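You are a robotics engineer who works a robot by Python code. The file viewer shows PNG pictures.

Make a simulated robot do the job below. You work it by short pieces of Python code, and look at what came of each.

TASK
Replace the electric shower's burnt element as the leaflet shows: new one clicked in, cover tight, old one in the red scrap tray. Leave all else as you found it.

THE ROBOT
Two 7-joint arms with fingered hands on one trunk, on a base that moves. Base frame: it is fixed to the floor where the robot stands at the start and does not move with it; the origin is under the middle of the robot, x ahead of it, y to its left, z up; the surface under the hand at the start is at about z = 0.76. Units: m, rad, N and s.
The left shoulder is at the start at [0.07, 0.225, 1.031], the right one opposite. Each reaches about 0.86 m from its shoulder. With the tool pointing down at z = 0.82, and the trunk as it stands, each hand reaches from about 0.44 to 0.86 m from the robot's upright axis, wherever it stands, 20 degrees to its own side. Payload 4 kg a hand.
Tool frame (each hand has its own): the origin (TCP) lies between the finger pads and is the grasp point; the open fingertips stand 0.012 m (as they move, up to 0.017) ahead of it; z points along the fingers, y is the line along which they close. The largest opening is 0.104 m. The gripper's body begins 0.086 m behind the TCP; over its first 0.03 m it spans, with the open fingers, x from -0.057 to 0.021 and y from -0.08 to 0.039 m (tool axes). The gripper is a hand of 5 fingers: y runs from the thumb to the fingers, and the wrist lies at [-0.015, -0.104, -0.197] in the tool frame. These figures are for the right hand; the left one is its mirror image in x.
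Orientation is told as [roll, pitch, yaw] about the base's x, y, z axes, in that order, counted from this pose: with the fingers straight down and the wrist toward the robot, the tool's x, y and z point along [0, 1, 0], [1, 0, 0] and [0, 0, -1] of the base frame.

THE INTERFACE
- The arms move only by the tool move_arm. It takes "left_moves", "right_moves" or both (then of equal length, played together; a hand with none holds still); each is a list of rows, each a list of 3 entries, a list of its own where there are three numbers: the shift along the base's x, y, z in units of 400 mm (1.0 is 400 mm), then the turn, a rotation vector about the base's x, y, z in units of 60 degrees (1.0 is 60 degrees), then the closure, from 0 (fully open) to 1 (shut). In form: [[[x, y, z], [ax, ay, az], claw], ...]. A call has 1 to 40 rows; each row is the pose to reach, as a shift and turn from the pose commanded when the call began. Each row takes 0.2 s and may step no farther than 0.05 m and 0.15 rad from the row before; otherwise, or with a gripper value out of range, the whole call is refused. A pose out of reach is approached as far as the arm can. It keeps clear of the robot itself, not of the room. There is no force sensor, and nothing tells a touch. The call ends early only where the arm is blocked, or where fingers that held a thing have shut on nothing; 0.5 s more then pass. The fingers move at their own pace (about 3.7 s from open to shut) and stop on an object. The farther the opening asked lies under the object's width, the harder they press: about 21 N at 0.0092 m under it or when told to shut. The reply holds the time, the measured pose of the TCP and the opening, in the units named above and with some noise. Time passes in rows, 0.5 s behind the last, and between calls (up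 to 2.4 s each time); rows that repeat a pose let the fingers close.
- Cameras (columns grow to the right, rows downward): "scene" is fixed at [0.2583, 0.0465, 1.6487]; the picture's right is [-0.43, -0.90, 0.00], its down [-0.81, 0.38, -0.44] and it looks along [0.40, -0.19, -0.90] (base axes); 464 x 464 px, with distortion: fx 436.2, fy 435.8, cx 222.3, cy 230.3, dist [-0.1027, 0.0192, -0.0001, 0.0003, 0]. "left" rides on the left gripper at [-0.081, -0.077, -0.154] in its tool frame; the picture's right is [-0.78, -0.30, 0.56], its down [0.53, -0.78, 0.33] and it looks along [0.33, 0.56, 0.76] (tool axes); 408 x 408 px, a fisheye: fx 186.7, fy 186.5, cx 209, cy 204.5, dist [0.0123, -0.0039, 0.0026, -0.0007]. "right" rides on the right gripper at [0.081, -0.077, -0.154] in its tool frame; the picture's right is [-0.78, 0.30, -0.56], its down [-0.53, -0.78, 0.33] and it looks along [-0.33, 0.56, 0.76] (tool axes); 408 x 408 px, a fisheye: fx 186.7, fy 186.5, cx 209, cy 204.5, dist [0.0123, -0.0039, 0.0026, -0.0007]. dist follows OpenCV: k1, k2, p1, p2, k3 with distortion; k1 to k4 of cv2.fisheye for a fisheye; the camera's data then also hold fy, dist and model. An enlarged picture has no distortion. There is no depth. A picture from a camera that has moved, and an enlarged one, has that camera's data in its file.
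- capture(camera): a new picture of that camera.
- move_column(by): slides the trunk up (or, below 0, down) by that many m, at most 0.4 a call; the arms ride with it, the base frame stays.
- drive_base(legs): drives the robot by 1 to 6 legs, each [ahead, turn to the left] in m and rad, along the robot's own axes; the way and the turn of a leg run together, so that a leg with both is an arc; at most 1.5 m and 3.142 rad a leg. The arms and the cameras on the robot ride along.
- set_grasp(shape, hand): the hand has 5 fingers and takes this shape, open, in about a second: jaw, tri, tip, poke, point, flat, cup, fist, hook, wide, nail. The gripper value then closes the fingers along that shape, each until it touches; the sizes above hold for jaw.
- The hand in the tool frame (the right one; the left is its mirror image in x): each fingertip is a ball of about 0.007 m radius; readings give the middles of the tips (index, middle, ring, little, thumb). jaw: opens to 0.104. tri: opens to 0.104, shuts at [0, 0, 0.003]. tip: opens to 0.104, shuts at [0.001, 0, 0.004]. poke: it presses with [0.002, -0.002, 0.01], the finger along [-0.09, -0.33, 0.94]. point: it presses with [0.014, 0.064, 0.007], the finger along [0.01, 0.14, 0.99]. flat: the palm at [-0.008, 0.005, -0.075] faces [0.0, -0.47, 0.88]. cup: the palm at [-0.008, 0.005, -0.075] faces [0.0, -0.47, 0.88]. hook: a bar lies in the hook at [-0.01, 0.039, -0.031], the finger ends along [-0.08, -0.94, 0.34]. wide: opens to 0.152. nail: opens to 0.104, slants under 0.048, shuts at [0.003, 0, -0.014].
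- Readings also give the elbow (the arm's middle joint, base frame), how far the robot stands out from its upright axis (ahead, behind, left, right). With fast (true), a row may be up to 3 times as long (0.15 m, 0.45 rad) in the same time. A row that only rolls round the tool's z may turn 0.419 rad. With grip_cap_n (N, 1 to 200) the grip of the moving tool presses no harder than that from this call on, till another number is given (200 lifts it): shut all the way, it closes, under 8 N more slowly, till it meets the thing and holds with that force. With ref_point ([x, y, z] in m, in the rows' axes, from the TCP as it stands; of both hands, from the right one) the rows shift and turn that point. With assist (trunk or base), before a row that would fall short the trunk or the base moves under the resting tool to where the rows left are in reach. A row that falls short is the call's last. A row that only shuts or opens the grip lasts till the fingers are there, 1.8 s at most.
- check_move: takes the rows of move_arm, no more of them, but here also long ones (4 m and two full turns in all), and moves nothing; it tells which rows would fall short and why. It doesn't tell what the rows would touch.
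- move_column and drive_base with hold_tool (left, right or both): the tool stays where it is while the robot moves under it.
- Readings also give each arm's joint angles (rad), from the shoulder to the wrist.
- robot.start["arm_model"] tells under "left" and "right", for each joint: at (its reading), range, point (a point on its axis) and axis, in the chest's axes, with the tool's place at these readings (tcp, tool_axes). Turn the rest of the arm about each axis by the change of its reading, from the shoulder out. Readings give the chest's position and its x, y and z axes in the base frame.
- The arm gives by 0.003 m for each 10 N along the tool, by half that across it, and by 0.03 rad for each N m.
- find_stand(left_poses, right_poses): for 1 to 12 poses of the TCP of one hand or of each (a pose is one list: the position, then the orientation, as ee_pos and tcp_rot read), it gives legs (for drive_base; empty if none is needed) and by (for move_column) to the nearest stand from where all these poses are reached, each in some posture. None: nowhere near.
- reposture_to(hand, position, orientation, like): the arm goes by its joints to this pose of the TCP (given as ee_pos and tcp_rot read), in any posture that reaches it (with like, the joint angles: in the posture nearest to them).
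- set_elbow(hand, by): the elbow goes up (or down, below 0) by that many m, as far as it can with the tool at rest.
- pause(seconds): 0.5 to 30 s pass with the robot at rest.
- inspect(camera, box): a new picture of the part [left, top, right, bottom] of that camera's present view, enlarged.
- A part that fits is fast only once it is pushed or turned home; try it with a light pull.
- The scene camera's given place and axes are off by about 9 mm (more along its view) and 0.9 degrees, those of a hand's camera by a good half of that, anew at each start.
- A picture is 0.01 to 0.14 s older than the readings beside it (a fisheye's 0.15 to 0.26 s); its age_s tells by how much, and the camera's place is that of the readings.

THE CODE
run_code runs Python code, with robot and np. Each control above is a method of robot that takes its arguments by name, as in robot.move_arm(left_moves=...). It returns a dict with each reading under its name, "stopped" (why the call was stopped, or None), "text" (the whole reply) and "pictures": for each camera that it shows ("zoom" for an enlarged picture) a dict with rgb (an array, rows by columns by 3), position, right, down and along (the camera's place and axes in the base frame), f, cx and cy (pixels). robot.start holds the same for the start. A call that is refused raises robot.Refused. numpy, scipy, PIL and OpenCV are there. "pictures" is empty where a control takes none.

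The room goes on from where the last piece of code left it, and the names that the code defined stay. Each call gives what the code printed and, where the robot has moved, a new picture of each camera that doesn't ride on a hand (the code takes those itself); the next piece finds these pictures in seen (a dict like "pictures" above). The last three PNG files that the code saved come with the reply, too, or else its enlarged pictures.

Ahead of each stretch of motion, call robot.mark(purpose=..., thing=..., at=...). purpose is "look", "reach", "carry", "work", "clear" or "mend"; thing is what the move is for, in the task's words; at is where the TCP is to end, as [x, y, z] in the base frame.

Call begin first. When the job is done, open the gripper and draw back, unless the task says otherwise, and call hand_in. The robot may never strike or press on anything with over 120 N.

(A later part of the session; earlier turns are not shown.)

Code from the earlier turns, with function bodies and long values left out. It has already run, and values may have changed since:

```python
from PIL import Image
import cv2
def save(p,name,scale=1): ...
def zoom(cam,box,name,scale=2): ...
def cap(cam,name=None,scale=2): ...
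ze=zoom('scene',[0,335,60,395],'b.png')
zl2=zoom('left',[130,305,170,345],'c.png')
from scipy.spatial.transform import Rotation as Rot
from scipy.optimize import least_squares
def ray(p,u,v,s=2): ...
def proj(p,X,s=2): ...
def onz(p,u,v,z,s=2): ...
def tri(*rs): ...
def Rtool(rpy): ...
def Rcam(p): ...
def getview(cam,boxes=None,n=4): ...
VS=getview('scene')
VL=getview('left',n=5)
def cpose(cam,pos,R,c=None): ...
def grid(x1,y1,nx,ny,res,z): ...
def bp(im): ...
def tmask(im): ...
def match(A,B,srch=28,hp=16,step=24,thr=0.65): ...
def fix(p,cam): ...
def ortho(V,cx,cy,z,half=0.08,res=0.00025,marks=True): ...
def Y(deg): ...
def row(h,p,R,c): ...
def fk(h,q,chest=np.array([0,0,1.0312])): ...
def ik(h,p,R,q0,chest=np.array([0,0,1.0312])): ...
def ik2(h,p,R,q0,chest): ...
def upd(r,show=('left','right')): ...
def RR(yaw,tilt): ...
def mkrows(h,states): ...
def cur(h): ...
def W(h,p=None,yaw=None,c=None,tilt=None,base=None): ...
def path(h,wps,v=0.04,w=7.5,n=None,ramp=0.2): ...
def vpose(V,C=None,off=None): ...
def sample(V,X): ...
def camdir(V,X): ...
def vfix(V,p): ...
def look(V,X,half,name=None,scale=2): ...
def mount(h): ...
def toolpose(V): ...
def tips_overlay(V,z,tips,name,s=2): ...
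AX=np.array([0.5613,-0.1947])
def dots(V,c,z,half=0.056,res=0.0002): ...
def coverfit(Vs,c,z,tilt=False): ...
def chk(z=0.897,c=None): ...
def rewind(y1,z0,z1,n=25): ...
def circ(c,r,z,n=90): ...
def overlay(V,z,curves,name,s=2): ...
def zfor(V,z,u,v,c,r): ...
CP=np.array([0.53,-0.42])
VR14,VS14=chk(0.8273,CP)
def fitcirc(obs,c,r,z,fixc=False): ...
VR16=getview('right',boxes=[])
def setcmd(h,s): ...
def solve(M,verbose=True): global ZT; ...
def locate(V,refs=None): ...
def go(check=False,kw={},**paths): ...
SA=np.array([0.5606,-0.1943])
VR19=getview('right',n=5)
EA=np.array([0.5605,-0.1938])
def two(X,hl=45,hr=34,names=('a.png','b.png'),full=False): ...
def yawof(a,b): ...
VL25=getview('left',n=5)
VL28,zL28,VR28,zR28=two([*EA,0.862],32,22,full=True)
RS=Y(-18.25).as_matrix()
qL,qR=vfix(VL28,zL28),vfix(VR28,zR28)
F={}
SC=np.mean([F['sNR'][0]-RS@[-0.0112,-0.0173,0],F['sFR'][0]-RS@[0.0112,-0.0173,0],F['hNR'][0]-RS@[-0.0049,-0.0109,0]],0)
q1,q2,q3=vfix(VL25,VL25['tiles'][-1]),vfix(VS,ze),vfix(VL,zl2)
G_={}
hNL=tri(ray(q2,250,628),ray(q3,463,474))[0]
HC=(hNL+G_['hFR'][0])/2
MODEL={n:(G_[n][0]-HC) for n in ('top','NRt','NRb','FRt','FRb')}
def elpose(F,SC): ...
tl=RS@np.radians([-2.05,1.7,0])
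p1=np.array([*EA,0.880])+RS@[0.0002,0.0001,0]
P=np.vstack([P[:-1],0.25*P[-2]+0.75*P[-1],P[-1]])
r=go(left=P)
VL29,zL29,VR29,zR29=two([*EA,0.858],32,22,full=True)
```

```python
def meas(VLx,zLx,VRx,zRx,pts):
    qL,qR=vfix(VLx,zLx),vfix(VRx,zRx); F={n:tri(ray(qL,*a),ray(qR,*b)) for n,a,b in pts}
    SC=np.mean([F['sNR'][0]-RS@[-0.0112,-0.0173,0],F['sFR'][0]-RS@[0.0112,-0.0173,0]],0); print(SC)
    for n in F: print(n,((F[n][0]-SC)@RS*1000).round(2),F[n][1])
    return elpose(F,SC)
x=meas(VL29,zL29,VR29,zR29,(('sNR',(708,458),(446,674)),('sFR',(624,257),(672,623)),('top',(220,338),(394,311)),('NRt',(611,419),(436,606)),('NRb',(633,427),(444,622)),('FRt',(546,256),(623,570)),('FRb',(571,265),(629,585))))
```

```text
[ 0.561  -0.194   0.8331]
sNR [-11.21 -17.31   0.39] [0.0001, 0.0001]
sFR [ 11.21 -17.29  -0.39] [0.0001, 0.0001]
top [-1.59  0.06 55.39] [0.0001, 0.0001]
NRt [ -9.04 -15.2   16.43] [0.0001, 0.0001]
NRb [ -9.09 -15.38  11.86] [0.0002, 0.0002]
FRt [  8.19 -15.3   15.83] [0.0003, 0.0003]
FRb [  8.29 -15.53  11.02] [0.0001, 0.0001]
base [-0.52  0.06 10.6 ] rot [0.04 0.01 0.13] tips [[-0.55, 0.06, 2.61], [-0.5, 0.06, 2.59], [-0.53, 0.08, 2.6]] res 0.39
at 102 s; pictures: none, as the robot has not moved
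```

```python
p2=p1+RS@[0.00045,0,0]
robot.mark(purpose='carry',thing='new element',at=[p2[0],p2[1],0.8692])
r=go(left=np.array([W('left',[p2[0],p2[1],z]) for z in (0.879,0.877,0.875,0.873,0.871,0.8695,0.8692)])); print(r['left_fingertips'])
VL30,zL30,VR30,zR30=two([*EA,0.852],32,22,full=True)
```

```text
t 103.6 stopped: None
  left [0.5617, -0.1946, 0.8701] [-0.036, 0.029, -0.304] w 0.0119 cmd [ 0.5611 -0.1939  0.8692] -17.3 q [1.344, -0.157, -1.531, 1.185, 0.798, -1.234, 1.147]
[[-0.0091, 0.0125, 0.0042], [0.0086, 0.013, 0.0042], [0.0256, -0.0055, -0.0656], [0.0367, -0.0049, -0.0707], [0.0001, -0.0171, 0.0031]]
locate left 611 [ 0.8631  1.4219  1.4883 -2.2402  3.4442 -1.9962] 0.064 tool [ 0.5617 -0.1932  0.8708] [ -2.09   1.82 -17.47]
locate right 441 [-1.138  -0.3115  1.0346 -0.9608  0.7185 -1.303 ] 0.058 tool [ 0.619  -0.3642  0.9518] [-0.16 -0.28 17.06]
at 104 s; pictures: scene, a.png, b.png
```

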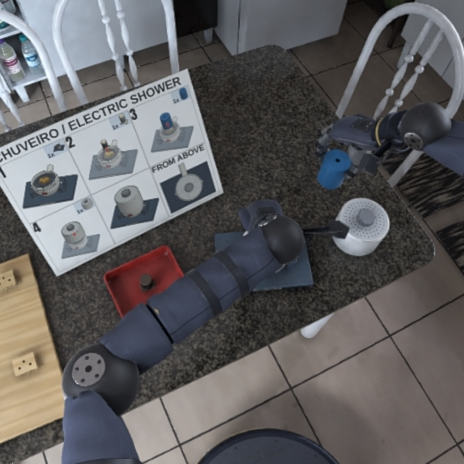

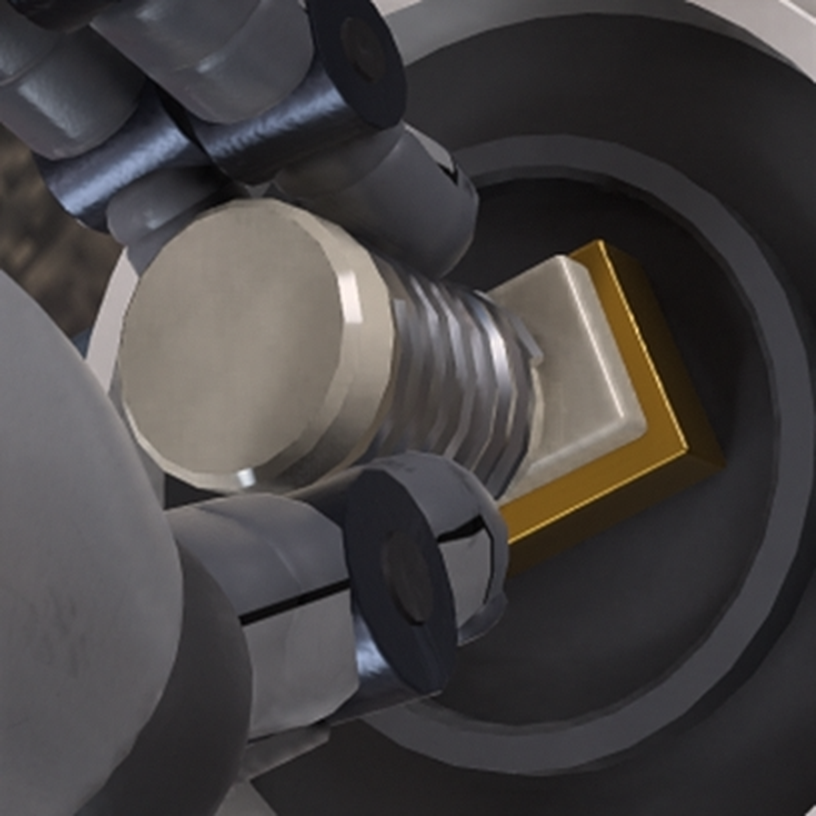

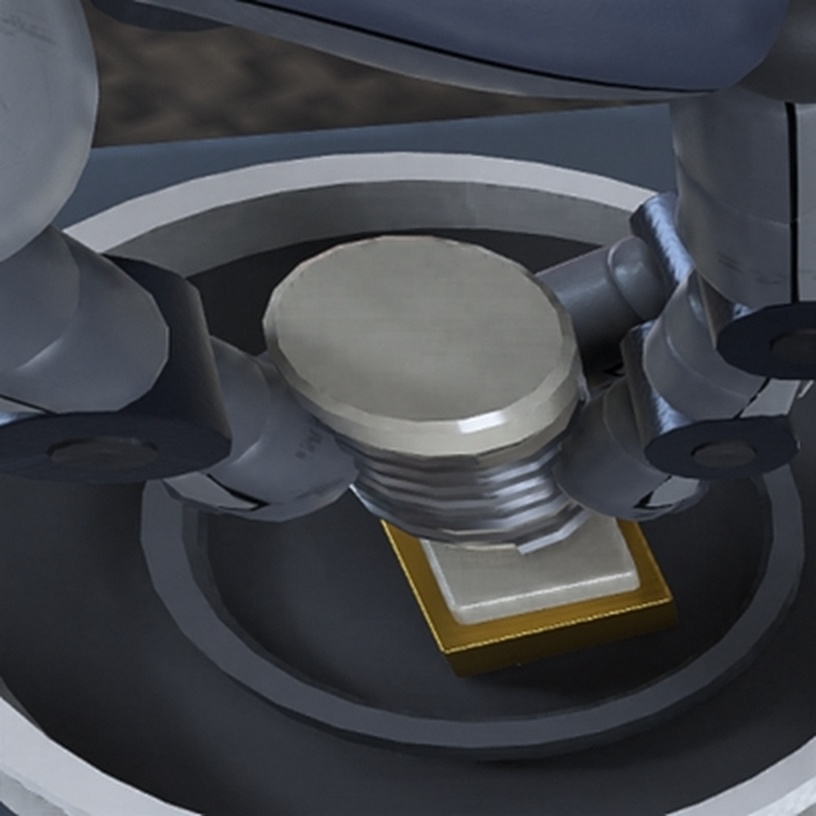

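```python
x=meas(VL30,zL30,VR30,zR30,(('sNR',(687,449),(445,653)),('sFR',(601,241),(671,600)),('top',(232,337),(420,331)),('NRt',(624,420),(453,611)),('NRb',(647,429),(461,626)),('FRt',(559,257),(636,573)),('FRb',(584,266),(641,588))))
robot.mark(purpose='work',thing='new element',at=[p2[0],p2[1],0.8635])
r=go(left=np.array([W('left',[p2[0],p2[1],z]) for z in (0.8675,0.8655,0.864,0.8635)])); print(r['left_fingertips'])
VL31,zL31,VR31,zR31=two([*EA,0.852],32,22,full=True)
```

```text
[ 0.561  -0.194   0.8329]
sNR [-11.18 -17.31   0.18] [0.0001, 0.0001]
sFR [ 11.18 -17.29  -0.18] [0.0, 0.0]
top [-0.94 -0.08 46.51] [0.0, 0.0]
NRt [ -8.71 -15.39   7.96] [0.0001, 0.0001]
NRb [ -8.72 -15.44   2.96] [0.0002, 0.0002]
FRt [  8.77 -15.18   6.68] [0.0002, 0.0002]
FRb [  8.79 -15.51   2.  ] [0.0001, 0.0001]
base [-0.3   0.04  1.74] rot [0.17 0.6  0.83] tips [[-0.55, -0.01, -6.17], [-0.23, -0.01, -6.24], [-0.39, 0.14, -6.31]] res 0.48
t 104.4 stopped: None
  left [0.5608, -0.1946, 0.8692] [-0.034, 0.028, -0.306] w 0.0122 cmd [ 0.5611 -0.1939  0.8635] -17.3 q [1.351, -0.157, -1.55, 1.183, 0.805, -1.22, 1.157]
[[-0.0089, 0.0109, 0.0036], [0.0095, 0.013, 0.0025], [0.0256, -0.0055, -0.0656], [0.0367, -0.0049, -0.0707], [0.0001, -0.0171, 0.0031]]
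locate left 613 [-0.3847  2.5658  0.1584 -0.7422  2.0261 -0.5902] 0.059 tool [ 0.5612 -0.1936  0.8694] [ -2.09   1.62 -17.49]
locate right 436 [-0.621   0.5909  0.0611 -0.7567  0.9226 -0.8783] 0.055 tool [ 0.6183 -0.3639  0.9524] [-0.2  -0.33 17.07]
at 104 s; pictures: scene, a.png, b.png
```

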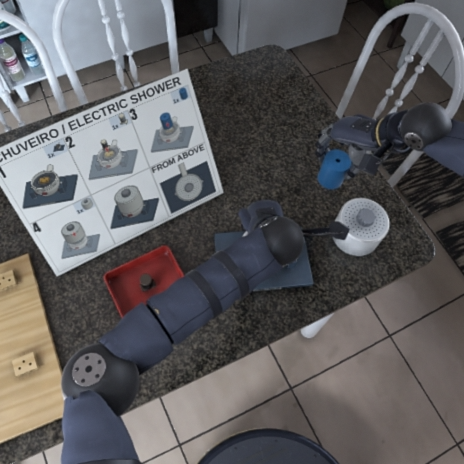

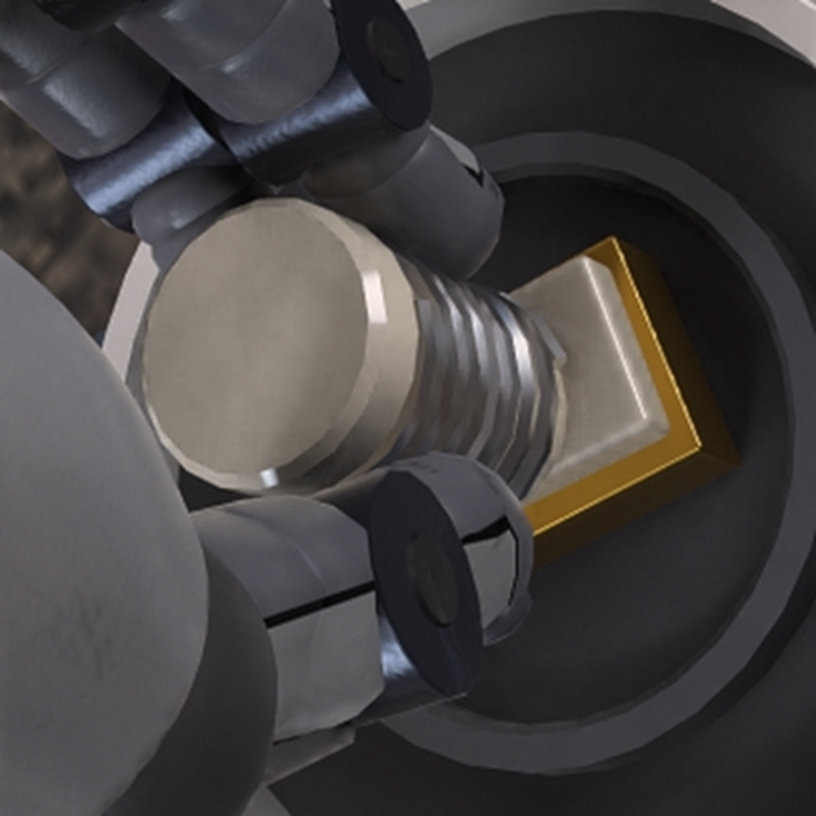

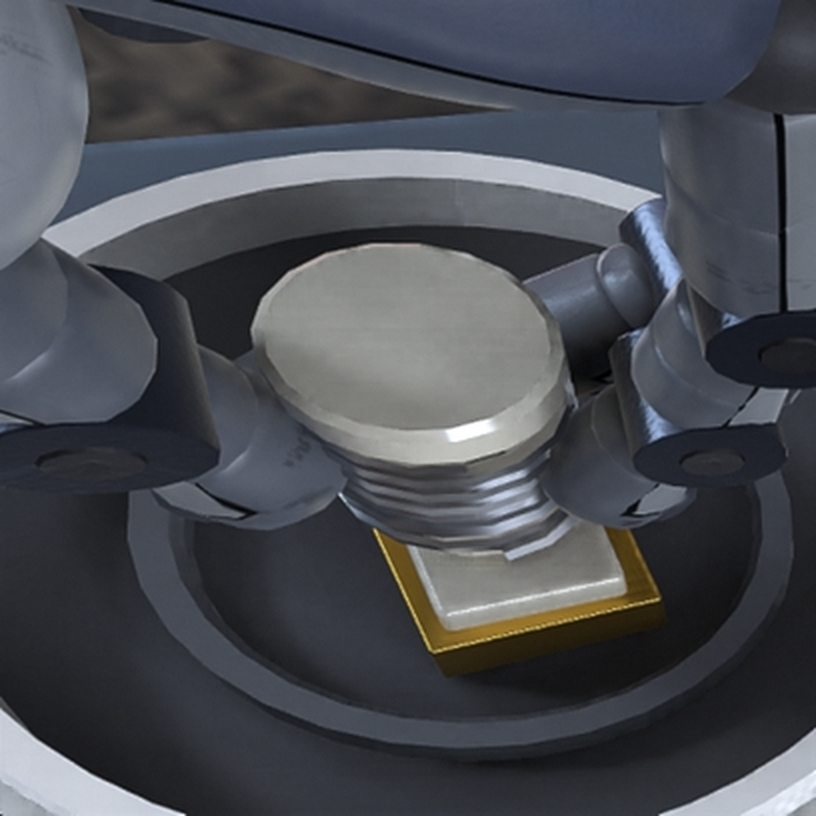

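```python
def samecam(Vref,zref,V,s=2,gain=1):
    n=zref['rgb'].shape[0]*s; u,v=np.meshgrid((np.arange(n)+0.5)/s-0.5,(np.arange(n)+0.5)/s-0.5)
    d=np.stack([(u-zref['cx'])/zref['f'],(v-zref['cy'])/zref['f'],np.ones_like(u)],-1)
    pos,R=vpose(V); return sample(V,pos+0.2*d@R.T)
A=samecam(VR31,zR31,VR19); B=samecam(VR31,zR31,VR31)
ed=cv2.Canny(cv2.GaussianBlur(B,(0,0),1.5),25,60)
C=np.clip(255*(A/255.)**0.55,0,255).astype(np.uint8); C[ed>0]=(0,255,0)
Image.fromarray(C[200:720,220:720]).resize((1000,1040)).save('a.png')
x=meas(VL31,zL31,VR31,zR31,(('sNR',(700,447),(432,652)),('sFR',(613,238),(660,598)),('top',(257,337),(408,340)),('NRt',(647,419),(441,617)),('NRb',(670,428),(448,632)),('FRt',(582,256),(622,578)),('FRb',(608,266),(627,594))))
```

```text
[ 0.5609 -0.1939  0.8333]
sNR [-11.21 -17.35   0.15] [0.0, 0.0]
sFR [ 11.21 -17.25  -0.15] [0.0, 0.0]
top [-1.42 -0.8  45.1 ] [0.0, 0.0]
NRt [ -8.98 -15.99   6.98] [0.0001, 0.0001]
NRb [ -9.06 -16.12   2.25] [0.0001, 0.0001]
FRt [  8.23 -15.91   6.3 ] [0.0001, 0.0001]
FRb [  8.22 -16.25   1.39] [0.0, 0.0]
base [-0.62 -0.66  0.92] rot [0.13 0.35 0.46] tips [[-0.75, -0.68, -7.03], [-0.58, -0.68, -7.08], [-0.66, -0.6, -7.11]] res 0.28
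at 104 s; pictures: a.png
```

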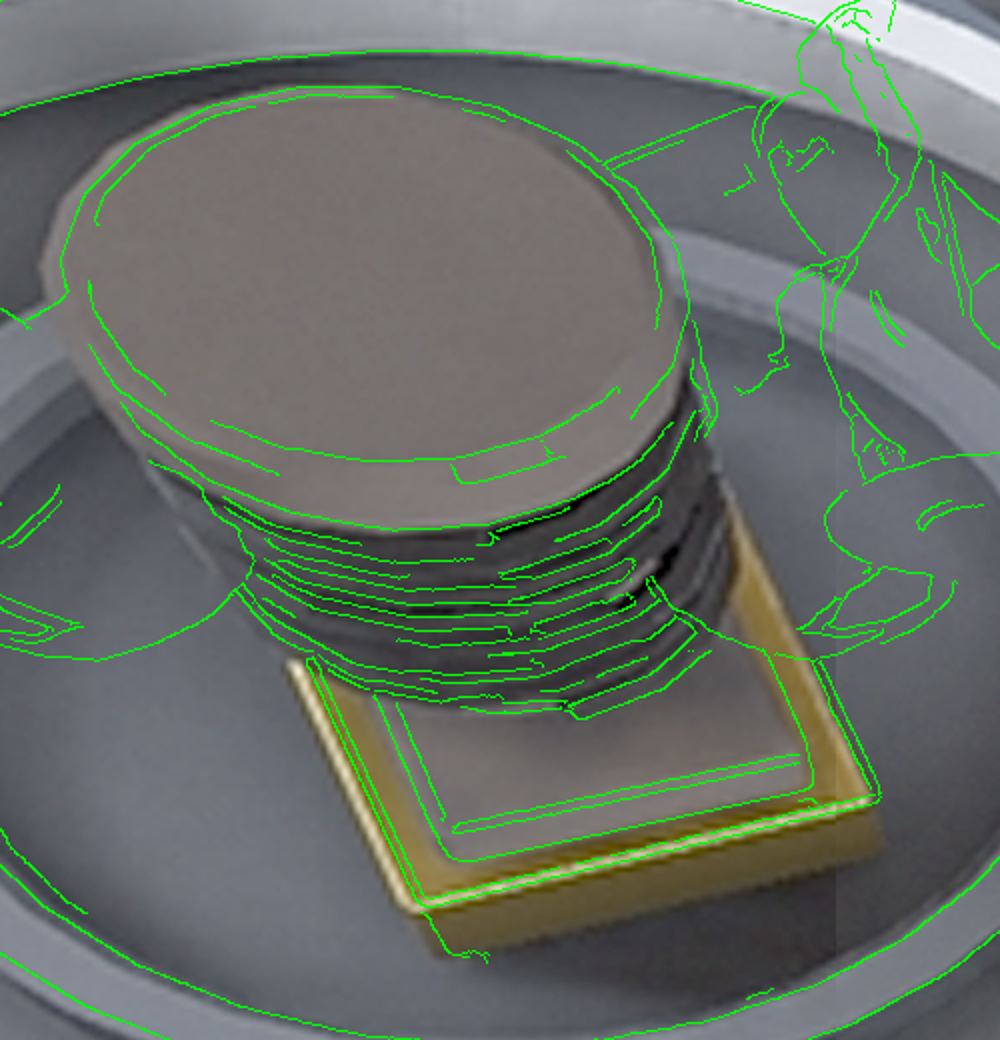

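```python
robot.mark(purpose='work',thing='new element',at=[p2[0],p2[1],0.861])
r=go(left=np.array([W('left',[p2[0],p2[1],z]) for z in (0.8615,0.861)])); print(r['left_fingertips'])
uv=proj(vfix(VR31,VR31['base']),np.array([*EA,0.852]),1)[0].round().astype(int); BOXR=[int(uv[0]-22),int(uv[1]-22),int(uv[0]+22),int(uv[1]+22)]
zA=robot.inspect(camera='right',box=BOXR)['pictures']['zoom']
robot.mark(purpose='work',thing='new element',at=[p2[0],p2[1],0.8706])
r=go(left=np.array([W('left',[p2[0],p2[1],z]) for z in (0.865,0.8685,0.8702,0.8706)])); print(r['left_fingertips'])
zB=robot.inspect(camera='right',box=BOXR)['pictures']['zoom']
def shift(za,zb,box):
    a=cv2.cvtColor(np.array(za['rgb'],np.uint8),cv2.COLOR_RGB2GRAY); b=cv2.cvtColor(np.array(zb['rgb'],np.uint8),cv2.COLOR_RGB2GRAY)
    a=cv2.resize(a,None,fx=4,fy=4,interpolation=cv2.INTER_CUBIC);b=cv2.resize(b,None,fx=4,fy=4,interpolation=cv2.INTER_CUBIC)
    l,t,r_,bt=[2*k for k in box]; c=cv2.matchTemplate(b[t-60:bt+60,l-60:r_+60],a[t:bt,l:r_],cv2.TM_CCOEFF_NORMED); k,l_=np.unravel_index(c.argmax(),c.shape); return ((l_-60)/2,(k-60)/2,round(float(c.max()),2))
for nm,z in (('before press',zR30),('firm',zA),('pull',zB)):
    print(nm,'top',shift(zR31,z,[300,235,520,300]),'plate',shift(zR31,z,[440,575,625,625]),'ring',shift(zR31,z,[200,660,700,770]))
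save(zA,'a.png',2); save(zB,'b.png',2)
```

```text
t 105.0 stopped: None
  left [0.5608, -0.1947, 0.8688] [-0.038, 0.023, -0.304] w 0.0127 cmd [ 0.5611 -0.1939  0.861 ] -17.3 q [1.349, -0.159, -1.55, 1.18, 0.801, -1.218, 1.157]
[[-0.0089, 0.0109, 0.0036], [0.0095, 0.013, 0.0025], [0.0256, -0.0055, -0.0656], [0.0367, -0.0049, -0.0707], [0.0001, -0.0171, 0.0031]]
t 106.0 stopped: None
  left [0.5608, -0.1946, 0.8697] [-0.033, 0.032, -0.304] w 0.0125 cmd [ 0.5611 -0.1939  0.8706] -17.3 q [1.353, -0.157, -1.545, 1.187, 0.808, -1.229, 1.154]
[[-0.0089, 0.0109, 0.0036], [0.0095, 0.013, 0.0025], [0.0256, -0.0055, -0.0656], [0.0367, -0.0049, -0.0707], [0.0001, -0.0171, 0.0031]]
before press top (np.float64(11.5), np.float64(-7.0), 0.97) plate (np.float64(13.0), np.float64(-6.0), 0.84) ring (np.float64(12.0), np.float64(-0.5), 0.99)
firm top (np.float64(1.5), np.float64(-1.0), 1.0) plate (np.float64(2.0), np.float64(-1.5), 0.99) ring (np.float64(1.5), np.float64(-1.5), 1.0)
pull top (np.float64(-10.0), np.float64(-3.5), 0.99) plate (np.float64(-8.5), np.float64(-1.5), 0.98) ring (np.float64(-8.5), np.float64(-1.0), 1.0)
at 106 s; pictures: scene, a.png, b.png
```

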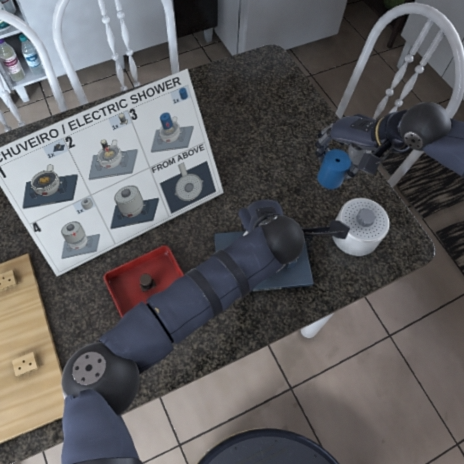

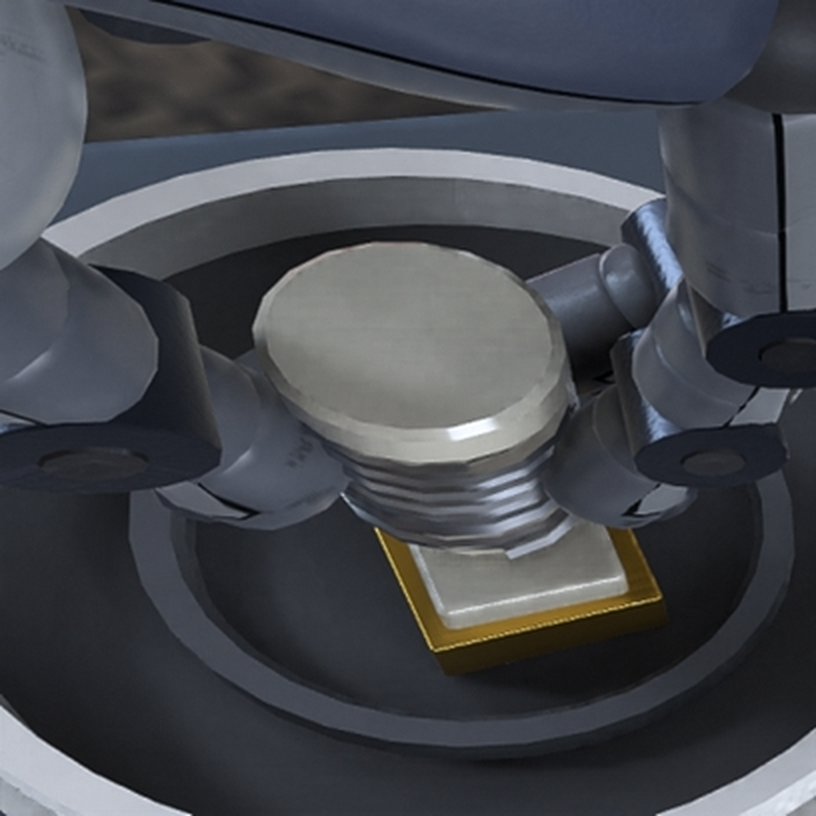

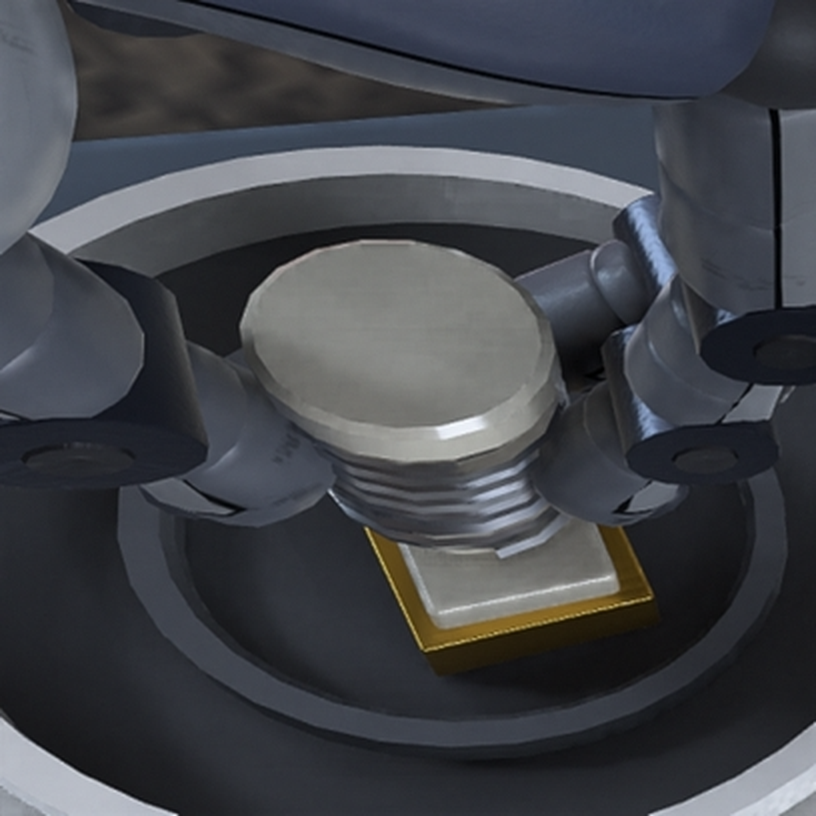

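```python
robot.mark(purpose='work',thing='new element',at=[p2[0],p2[1],0.8716])
r=go(left=np.array([W('left',[p2[0],p2[1],z]) for z in (0.8714,0.8716)]))
zC=robot.inspect(camera='right',box=BOXR)['pictures']['zoom']
for nm,z in (('pull2',zC),):
    print(nm,'top',shift(zR31,z,[300,235,520,300]),'plate',shift(zR31,z,[440,575,625,625]),'ring',shift(zR31,z,[200,660,700,770]))
save(zC,'a.png',2)
```

```text
t 106.5 stopped: None
  left [0.5613, -0.1957, 0.8691] [-0.033, 0.032, -0.304] w 0.0124 cmd [ 0.5611 -0.1939  0.8716] -17.3 q [1.353, -0.157, -1.543, 1.187, 0.808, -1.229, 1.154]
pull2 top (np.float64(-12.0), np.float64(-3.5), 0.99) plate (np.float64(-9.5), np.float64(-1.5), 0.98) ring (np.float64(-10.5), np.float64(-1.0), 1.0)
at 107 s; pictures: scene, a.png
```

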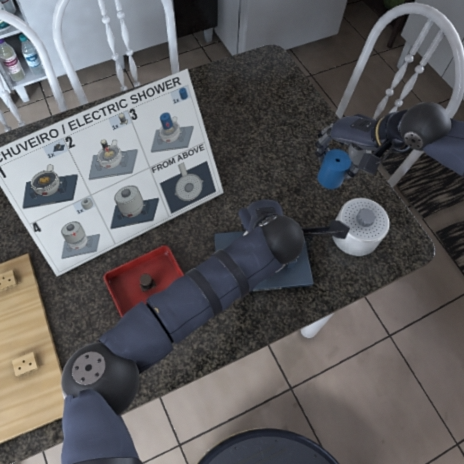

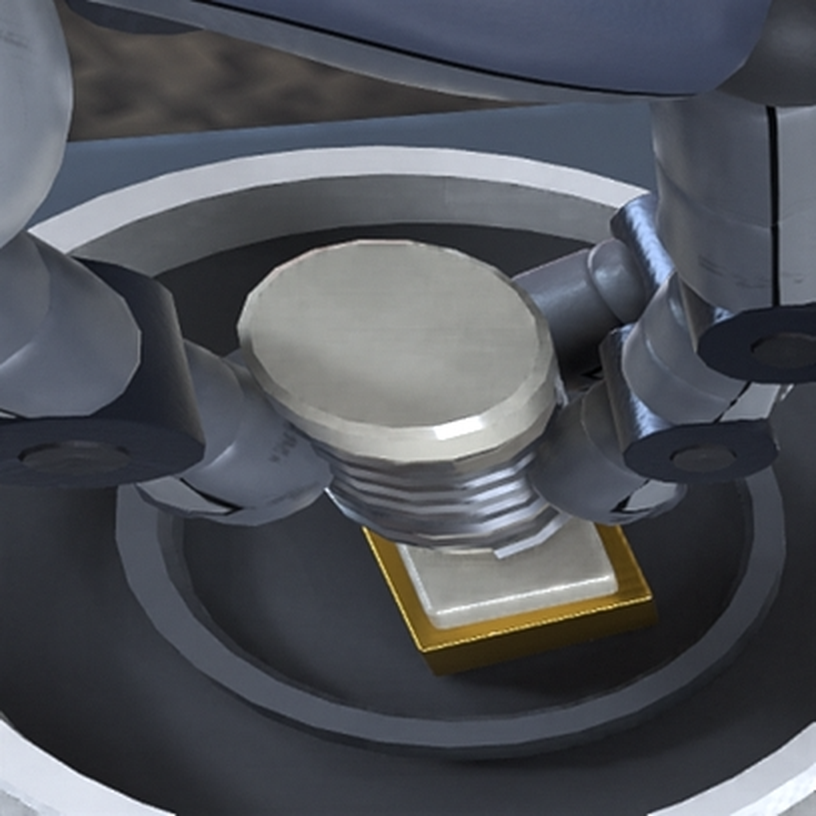

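```python
robot.mark(purpose='clear',thing='new element',at=[0.53,0.17,0.98])
s0=W('left',[p2[0],p2[1],0.869]); r=go(left=np.array([s0,W('left',c=0.52,base=s0)]))
P=path('left',[W('left',[p2[0],p2[1]+0.002,0.91],c=0.48),W('left',[0.55,-0.08,0.96],-11,0.2,tilt=[0,0]),W('left',[0.53,0.17,0.98],0,0,tilt=[0,0])],v=0.036,ramp=0.3)
r=go(left=P)
VS32=getview('scene',boxes=[]); z=look(VS32,[*SA,0.86],36,'a.png')
zD=robot.inspect(camera='right',box=BOXR)['pictures']['zoom']; save(zD,'b.png',2)
print('top',shift(zR31,zD,[300,235,520,300]),'plate',shift(zR31,zD,[440,575,625,625]),'ring',shift(zR31,zD,[200,660,700,770]))
VR32=getview('right',boxes=[]); look(VR32,np.array(r['right_ee_pos'])-[0,0,0.01],60)
A=samecam(VR16,VR16['tiles'][-1],VR16);B=samecam(VR16,VR16['tiles'][-1],VR32); B[cv2.Canny(cv2.GaussianBlur(A,(0,0),1.5),15,40)>0]=(0,255,0); Image.fromarray(B).save('c.png')
```

```text
t 108.3 stopped: None
  left [0.5613, -0.1953, 0.8688] [-0.036, 0.029, -0.304] w 0.0498 cmd [ 0.5611 -0.1939  0.869 ] -17.3 q [1.351, -0.157, -1.543, 1.189, 0.806, -1.229, 1.155]
t 112.1 stopped: None
  left [0.5296, 0.1701, 0.9793] [-0.001, 0.0, -0.003] w 0.1026 cmd [0.53 0.17 0.98] -0.0 q [1.506, 0.873, -1.403, 2.08, 0.993, -1.454, 1.201]
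top (np.float64(-7.0), np.float64(1.0), 0.99) plate (np.float64(-4.5), np.float64(1.0), 0.95) ring (np.float64(-6.5), np.float64(2.0), 0.99)
at 112 s; pictures: scene, a.png, b.png, c.png
```

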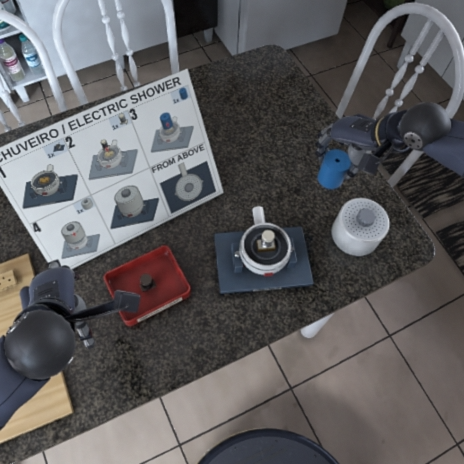

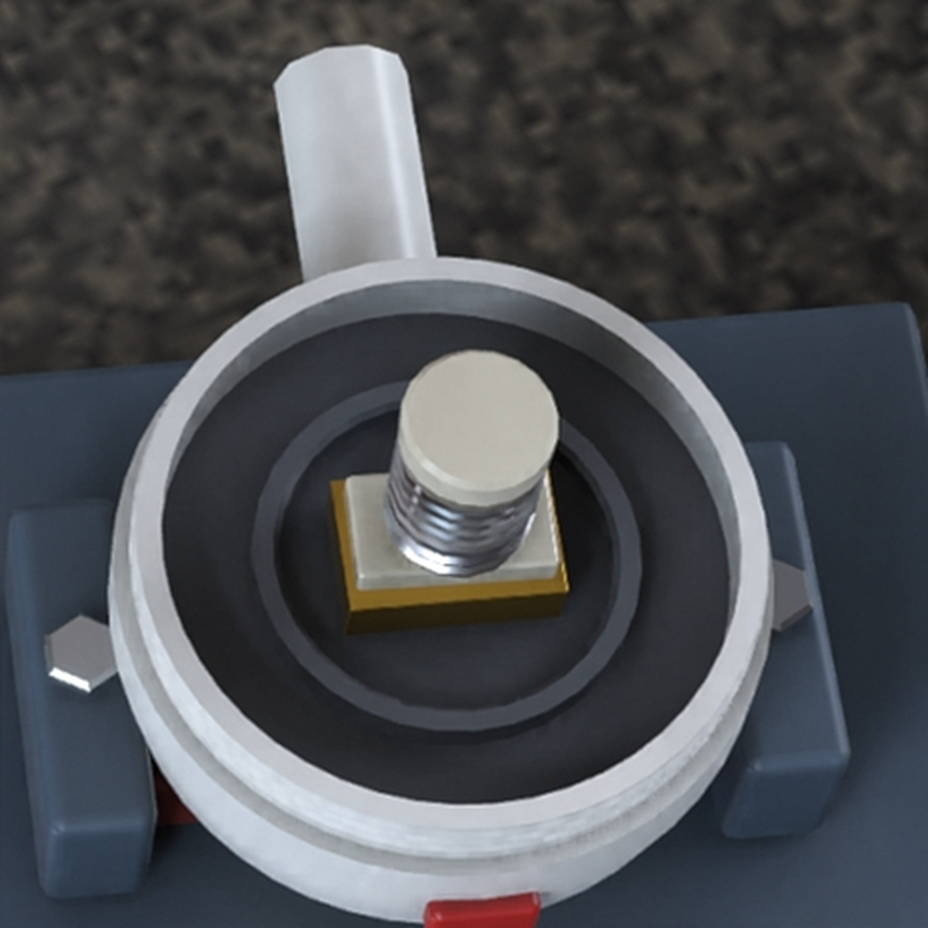

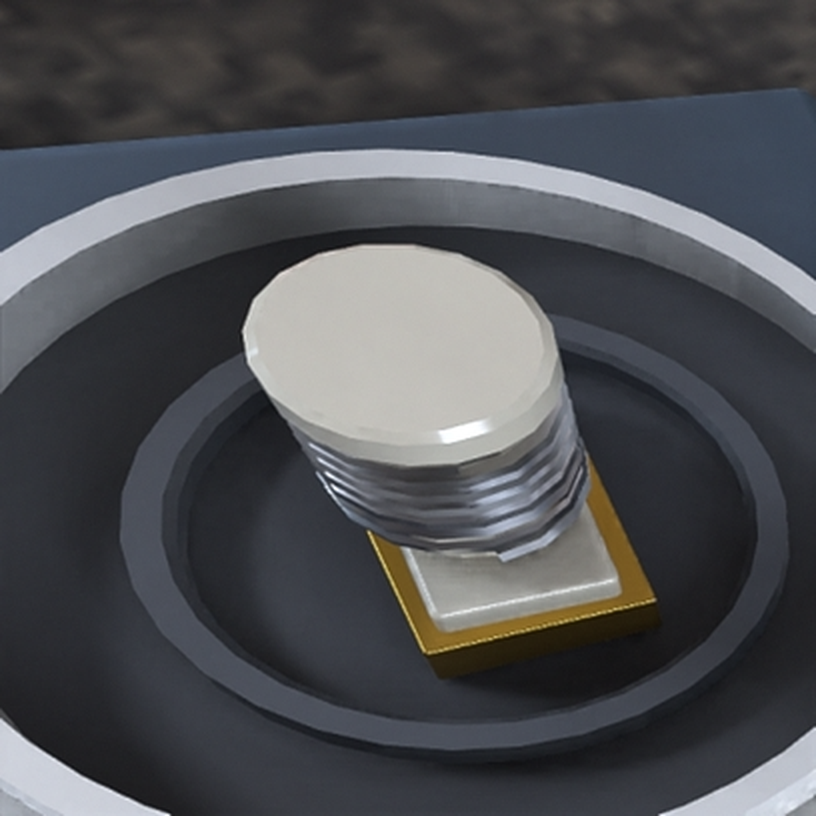

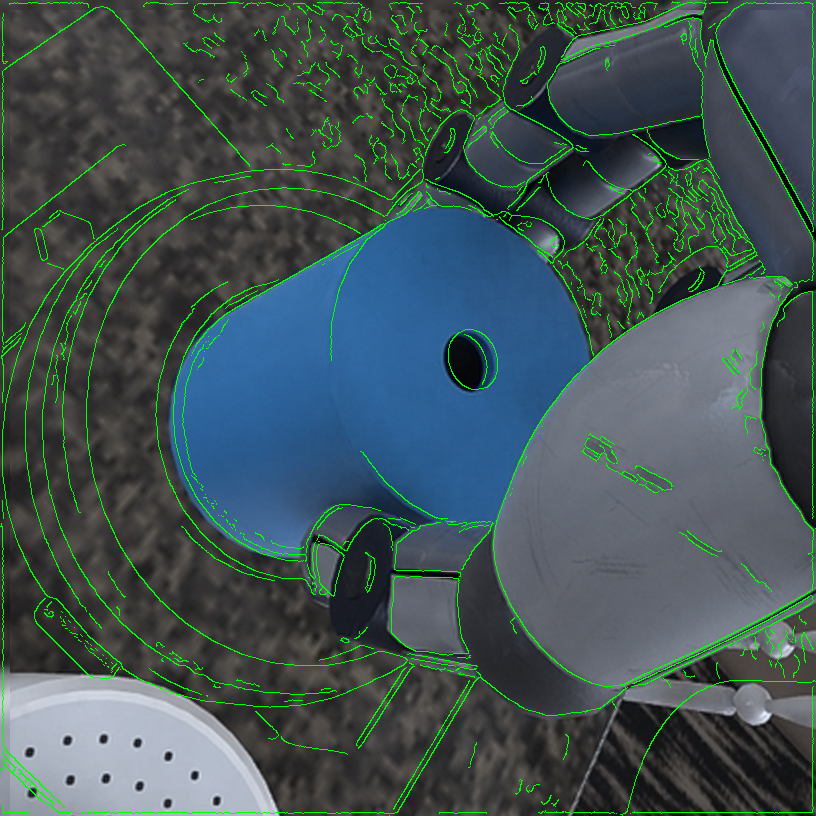

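```python
SA=np.array([0.5608,-0.1945])
robot.mark(purpose='carry',thing='blue sleeve',at=[*SA,0.894])
P=path('right',[W('right',[0.563,-0.203,0.953],1,tilt=[0,0]),W('right',[*SA,0.937],0,tilt=[0,0])],v=0.033,ramp=0.4)
P=np.vstack([P]+[W('right',[*SA,z],base=P[-1]) for z in (0.925,0.911,0.90,0.895,0.894)])
r=go(right=P)
VR33=getview('right',n=5); locate(VR33); z=look(VR33,[*SA,0.87],50)
overlay(VR33,z,[circ(SA,0.026,0.9045),circ(SA,0.026,0.841),circ(SA,0.031,0.831)],'a.png')
VS33=getview('scene',boxes=[]); z=look(VS33,[*SA,0.86],36); overlay(VS33,z,[circ(SA,0.026,0.9045),circ(SA,0.026,0.841),circ(SA,0.031,0.831)],'b.png')
```

```text
t 115.2 stopped: None
  right [0.5612, -0.1958, 0.8944] [0.001, 0.001, 0.002] w 0.0397 cmd [ 0.5608 -0.1945  0.894 ] 0.0 q [1.676, 0.869, -1.89, 1.955, -2.243, 1.079, -1.824]
locate right 433 [ 0.647  -1.5444  1.8253 -2.6934  1.8743  0.7758] 0.079 tool [ 0.5605 -0.1957  0.8968] [-0.13  0.17  0.06]
at 115 s; pictures: scene, a.png, b.png
```

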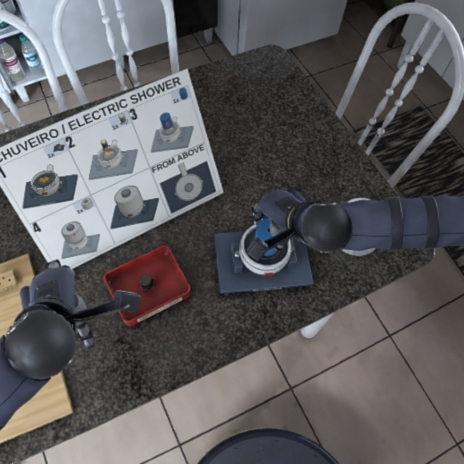

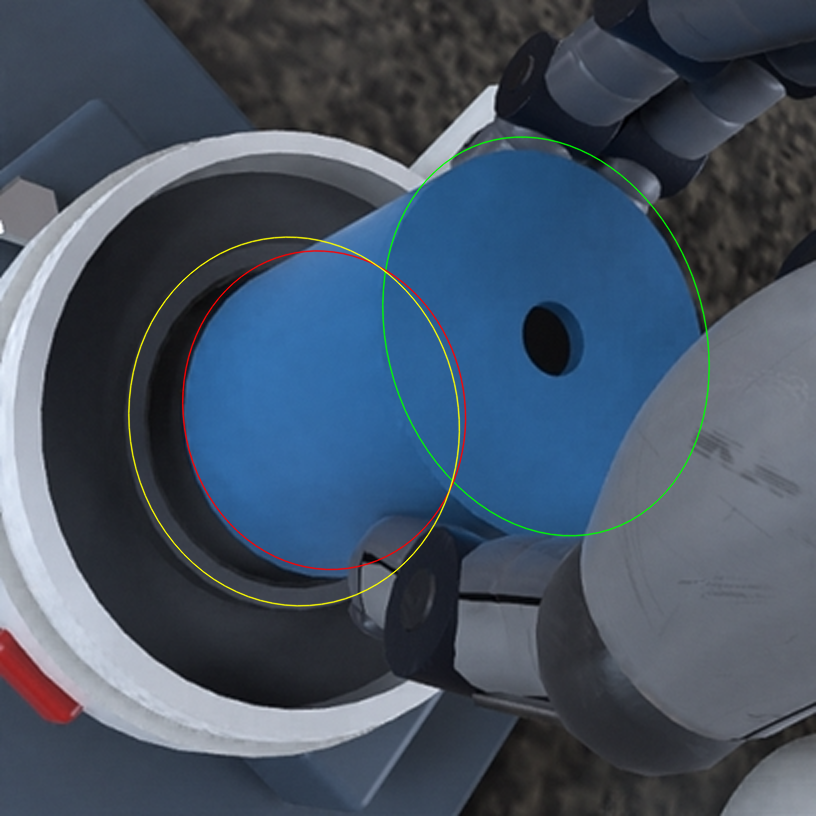

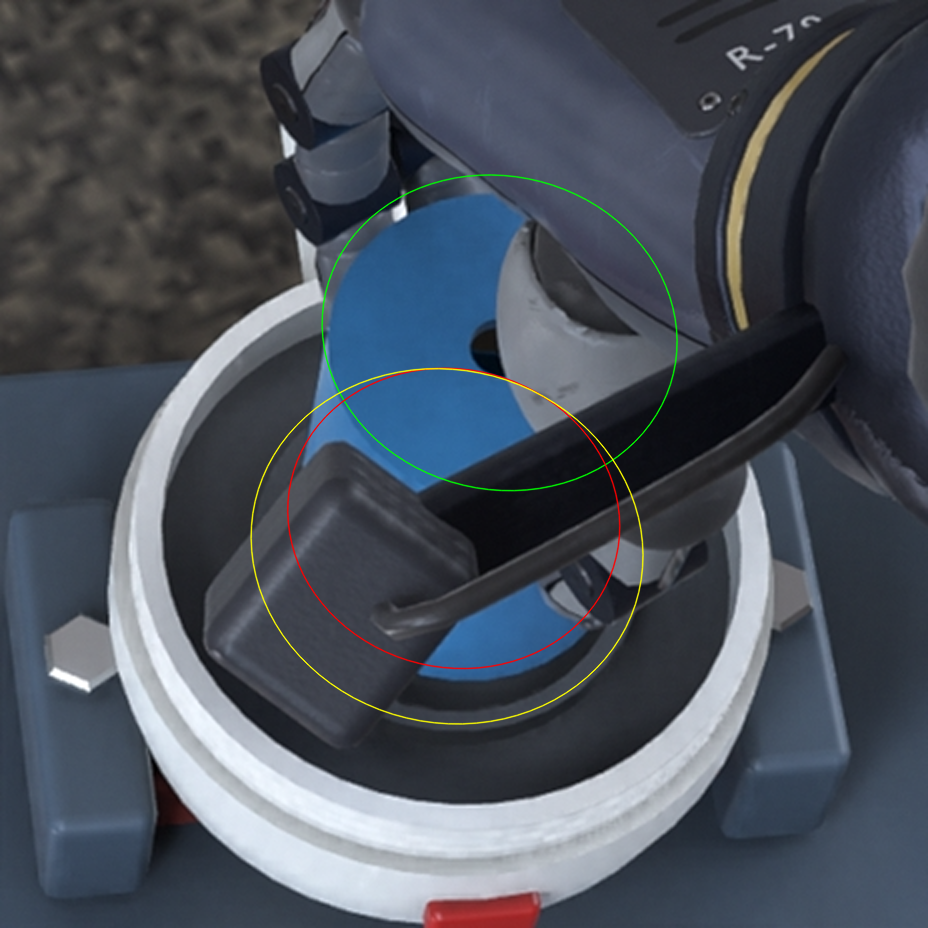

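```python
locate(VR16)
print(toolpose(VR16)[0]-toolpose(VR33)[0])
zr_,zs_=VR33['tiles'][-1],VS33['tiles'][-1]
h0=onz(vfix(VR16,VR16['tiles'][-1]),472,359,0.8885); dzz=toolpose(VR33)[0][2]-toolpose(VR16)[0][2]
print('hole then',h0,'now',onz(vfix(VR33,zr_),553,338,0.8885+dzz))
for zb in (0.8405,0.842,0.8435):
    P_=np.array([onz(vfix(VR33,zr_),u,v,zb) for u,v in ((184,410),(196,345),(205,485),(255,550),(325,576))]+[onz(vfix(VS33,zs_),u,v,zb) for u,v in ((460,680),(530,668),(575,641))])
    s=least_squares(lambda c:(np.linalg.norm(P_[:,:2]-c,axis=1)-0.0256)*1000,SA); print(zb,s.x,s.fun.round(2))
```

```text
locate right 368 [-0.1187 -1.343   1.6099 -4.1062  3.521  -1.4046] 0.142 tool [ 0.5599 -0.196   0.8807] [-0.15  0.33 -0.38]
[-0.0006 -0.0002 -0.0161]
hole then [ 0.5592 -0.1944  0.8885] now [ 0.559  -0.1943  0.9046]
0.8405 [ 0.5592 -0.1953] [-0.13  0.25 -1.05 -0.67 -0.38  1.06  0.65  0.32]
0.842 [ 0.5587 -0.1948] [-0.14  0.21 -1.06 -0.72 -0.51  1.12  0.72  0.38]
0.8435 [ 0.5583 -0.1944] [-0.15  0.17 -1.06 -0.78 -0.65  1.19  0.79  0.44]
at 115 s; pictures: none, as the robot has not moved
```

```python
SB=SA+[0.0014,0.0003]
robot.mark(purpose='carry',thing='blue sleeve',at=[*SB,0.8745])
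r=go(right=np.array([W('right',[*SB,z]) for z in (0.891,0.887,0.883,0.8795,0.877,0.875,0.8745)])); print(r['right_fingertips'])
VR34=getview('right',n=5); locate(VR34); z=look(VR34,[*SA,0.87],50)
overlay(VR34,z,[circ(SA,0.0256,0.8885),circ(SA,0.031,0.831)],'a.png')
VS34=getview('scene',boxes=[]); z=look(VS34,[*SA,0.85],36)
A=samecam(VS14,VS14['tiles'][-1],VS14);B=samecam(VS14,VS14['tiles'][-1],VS34); B[cv2.Canny(cv2.GaussianBlur(A,(0,0),1.5),25,60)>0]=(0,255,0); Image.fromarray(B).save('b.png')
```

```text
t 116.7 stopped: None
  right [0.5623, -0.1954, 0.8772] [0.001, 0.0, 0.002] w 0.0397 cmd [ 0.5622 -0.1942  0.8745] 0.0 q [1.639, 0.859, -1.899, 1.937, -2.283, 1.058, -1.805]
[[0.0078, 0.0285, 0.0039], [-0.0084, 0.0284, 0.0036], [-0.025, -0.0045, -0.0665], [-0.0371, -0.0056, -0.0698], [0.0003, -0.0307, 0.0032]]
locate right 414 [-0.5214 -1.5173  1.2492 -1.4098  1.7755 -1.3983] 0.083 tool [ 0.5614 -0.1947  0.8801] [-0.12  0.09  0.08]
at 117 s; pictures: scene, a.png, b.png
```

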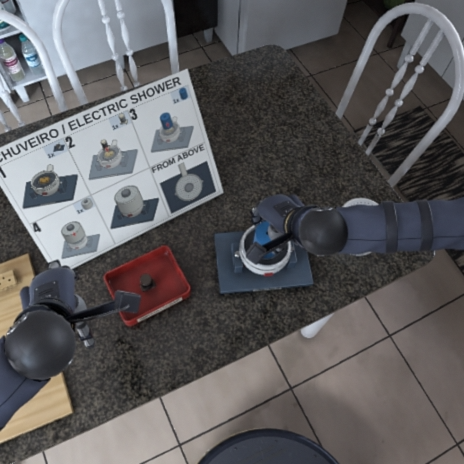

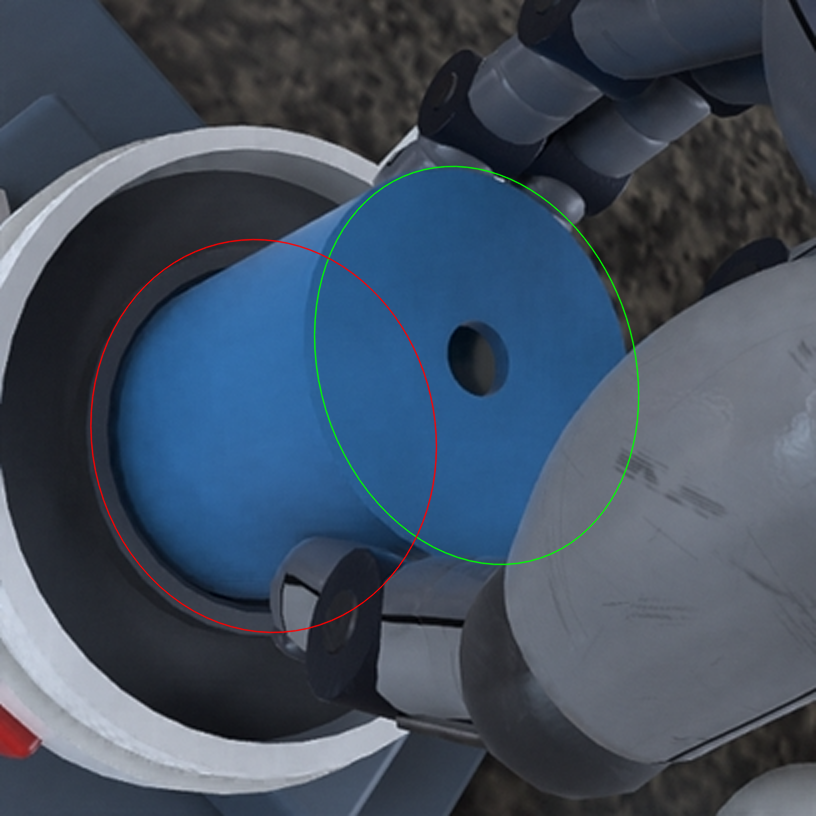

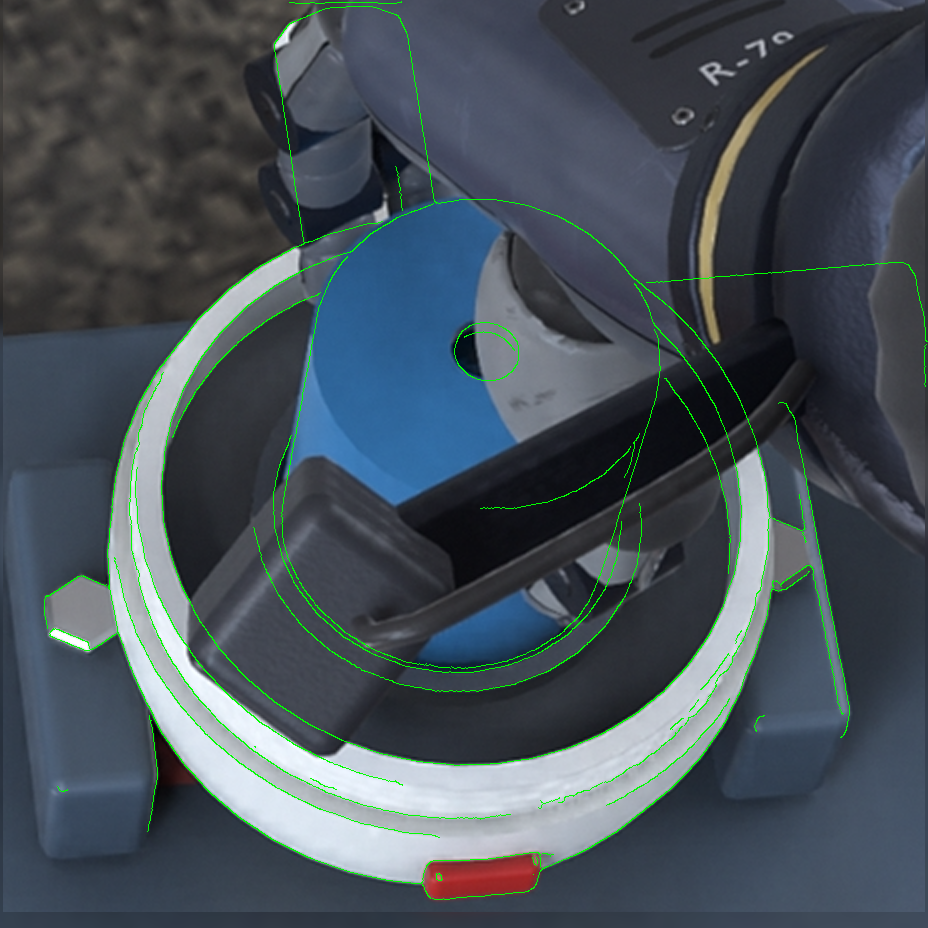

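```python
robot.mark(purpose='clear',thing='blue sleeve',at=[*SB,0.8765])
s0=W('right',[*SB,0.8765]); r=go(right=np.array([s0,W('right',c=0.24,base=s0)]))
VS32['tiles']=[t for t in VS32['tiles']]
xc=coverfit([VS14],CP,0.827)
CG=np.array([0.5315,-0.4200])
P=path('right',[W('right',[0.5615,-0.2,0.92],0,0.24),W('right',[0.547,-0.31,0.925],0,0.33),W('right',[0.532,-0.412,0.885],0,0.38),W('right',[*CG,0.86],0,0.4)],v=0.032,ramp=0.35)
P=np.vstack([P,W('right',[*CG,0.8585],base=P[-1])])
go(check=True,right=np.vstack([P,W('right',[*CG,0.842],base=P[-1]),W('right',[0.533,-0.41,0.95],base=P[-1]),W('right',[0.545,-0.32,1.0],10,base=P[-1]),W('right',[*AX,0.99],20,base=P[-1]),W('right',[*AX,0.92],30,base=P[-1])]))
robot.mark(purpose='reach',thing='shower cover knob',at=[*CG,0.8585])
r=go(right=P)
VR35,VS35=chk(0.827,CP); print(toolpose(VR35)[0])
z=look(VS35,[*SA,0.85],36)
A=samecam(VS14,VS14['tiles'][-1],VS14);B=samecam(VS14,VS14['tiles'][-1],VS35); B[cv2.Canny(cv2.GaussianBlur(A,(0,0),1.5),25,60)>0]=(0,255,0); Image.fromarray(B).save('c.png')
```

```text
t 118.4 stopped: None
  right [0.5626, -0.1937, 0.8774] [0.001, 0.001, 0.002] w 0.0807 cmd [ 0.5622 -0.1942  0.8765] 0.0 q [1.637, 0.859, -1.899, 1.937, -2.283, 1.058, -1.805]
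cover [ 0.5343 -0.4229  0.818 ] ang 98.1 tilt deg [-0.  0.] res 0.044 [47]
every row is in reach
right fingertips at the last pose, as now bent (base frame): [[0.597, -0.163, 0.916], [0.605, -0.179, 0.916], [0.568, -0.219, 0.977], [0.574, -0.23, 0.984], [0.52, -0.22, 0.917]]
t 121.7 stopped: None
  right [0.5322, -0.4209, 0.8583] [0.001, 0.001, 0.002] w 0.0631 cmd [ 0.5315 -0.42    0.8585] 0.0 q [1.658, 1.375, -1.967, 1.817, -2.04, 0.712, -2.461]
cover [ 0.535  -0.4232  0.8176] ang 98.3 tilt deg [-0.  0.] res 0.055 [59]
cover [ 0.534  -0.4204  0.8216] ang 98.2 tilt deg [ 0. -0.] res 0.037 [62]
[ 0.5322 -0.4202  0.8582]
at 122 s; pictures: scene, a.png, b.png, c.png
```

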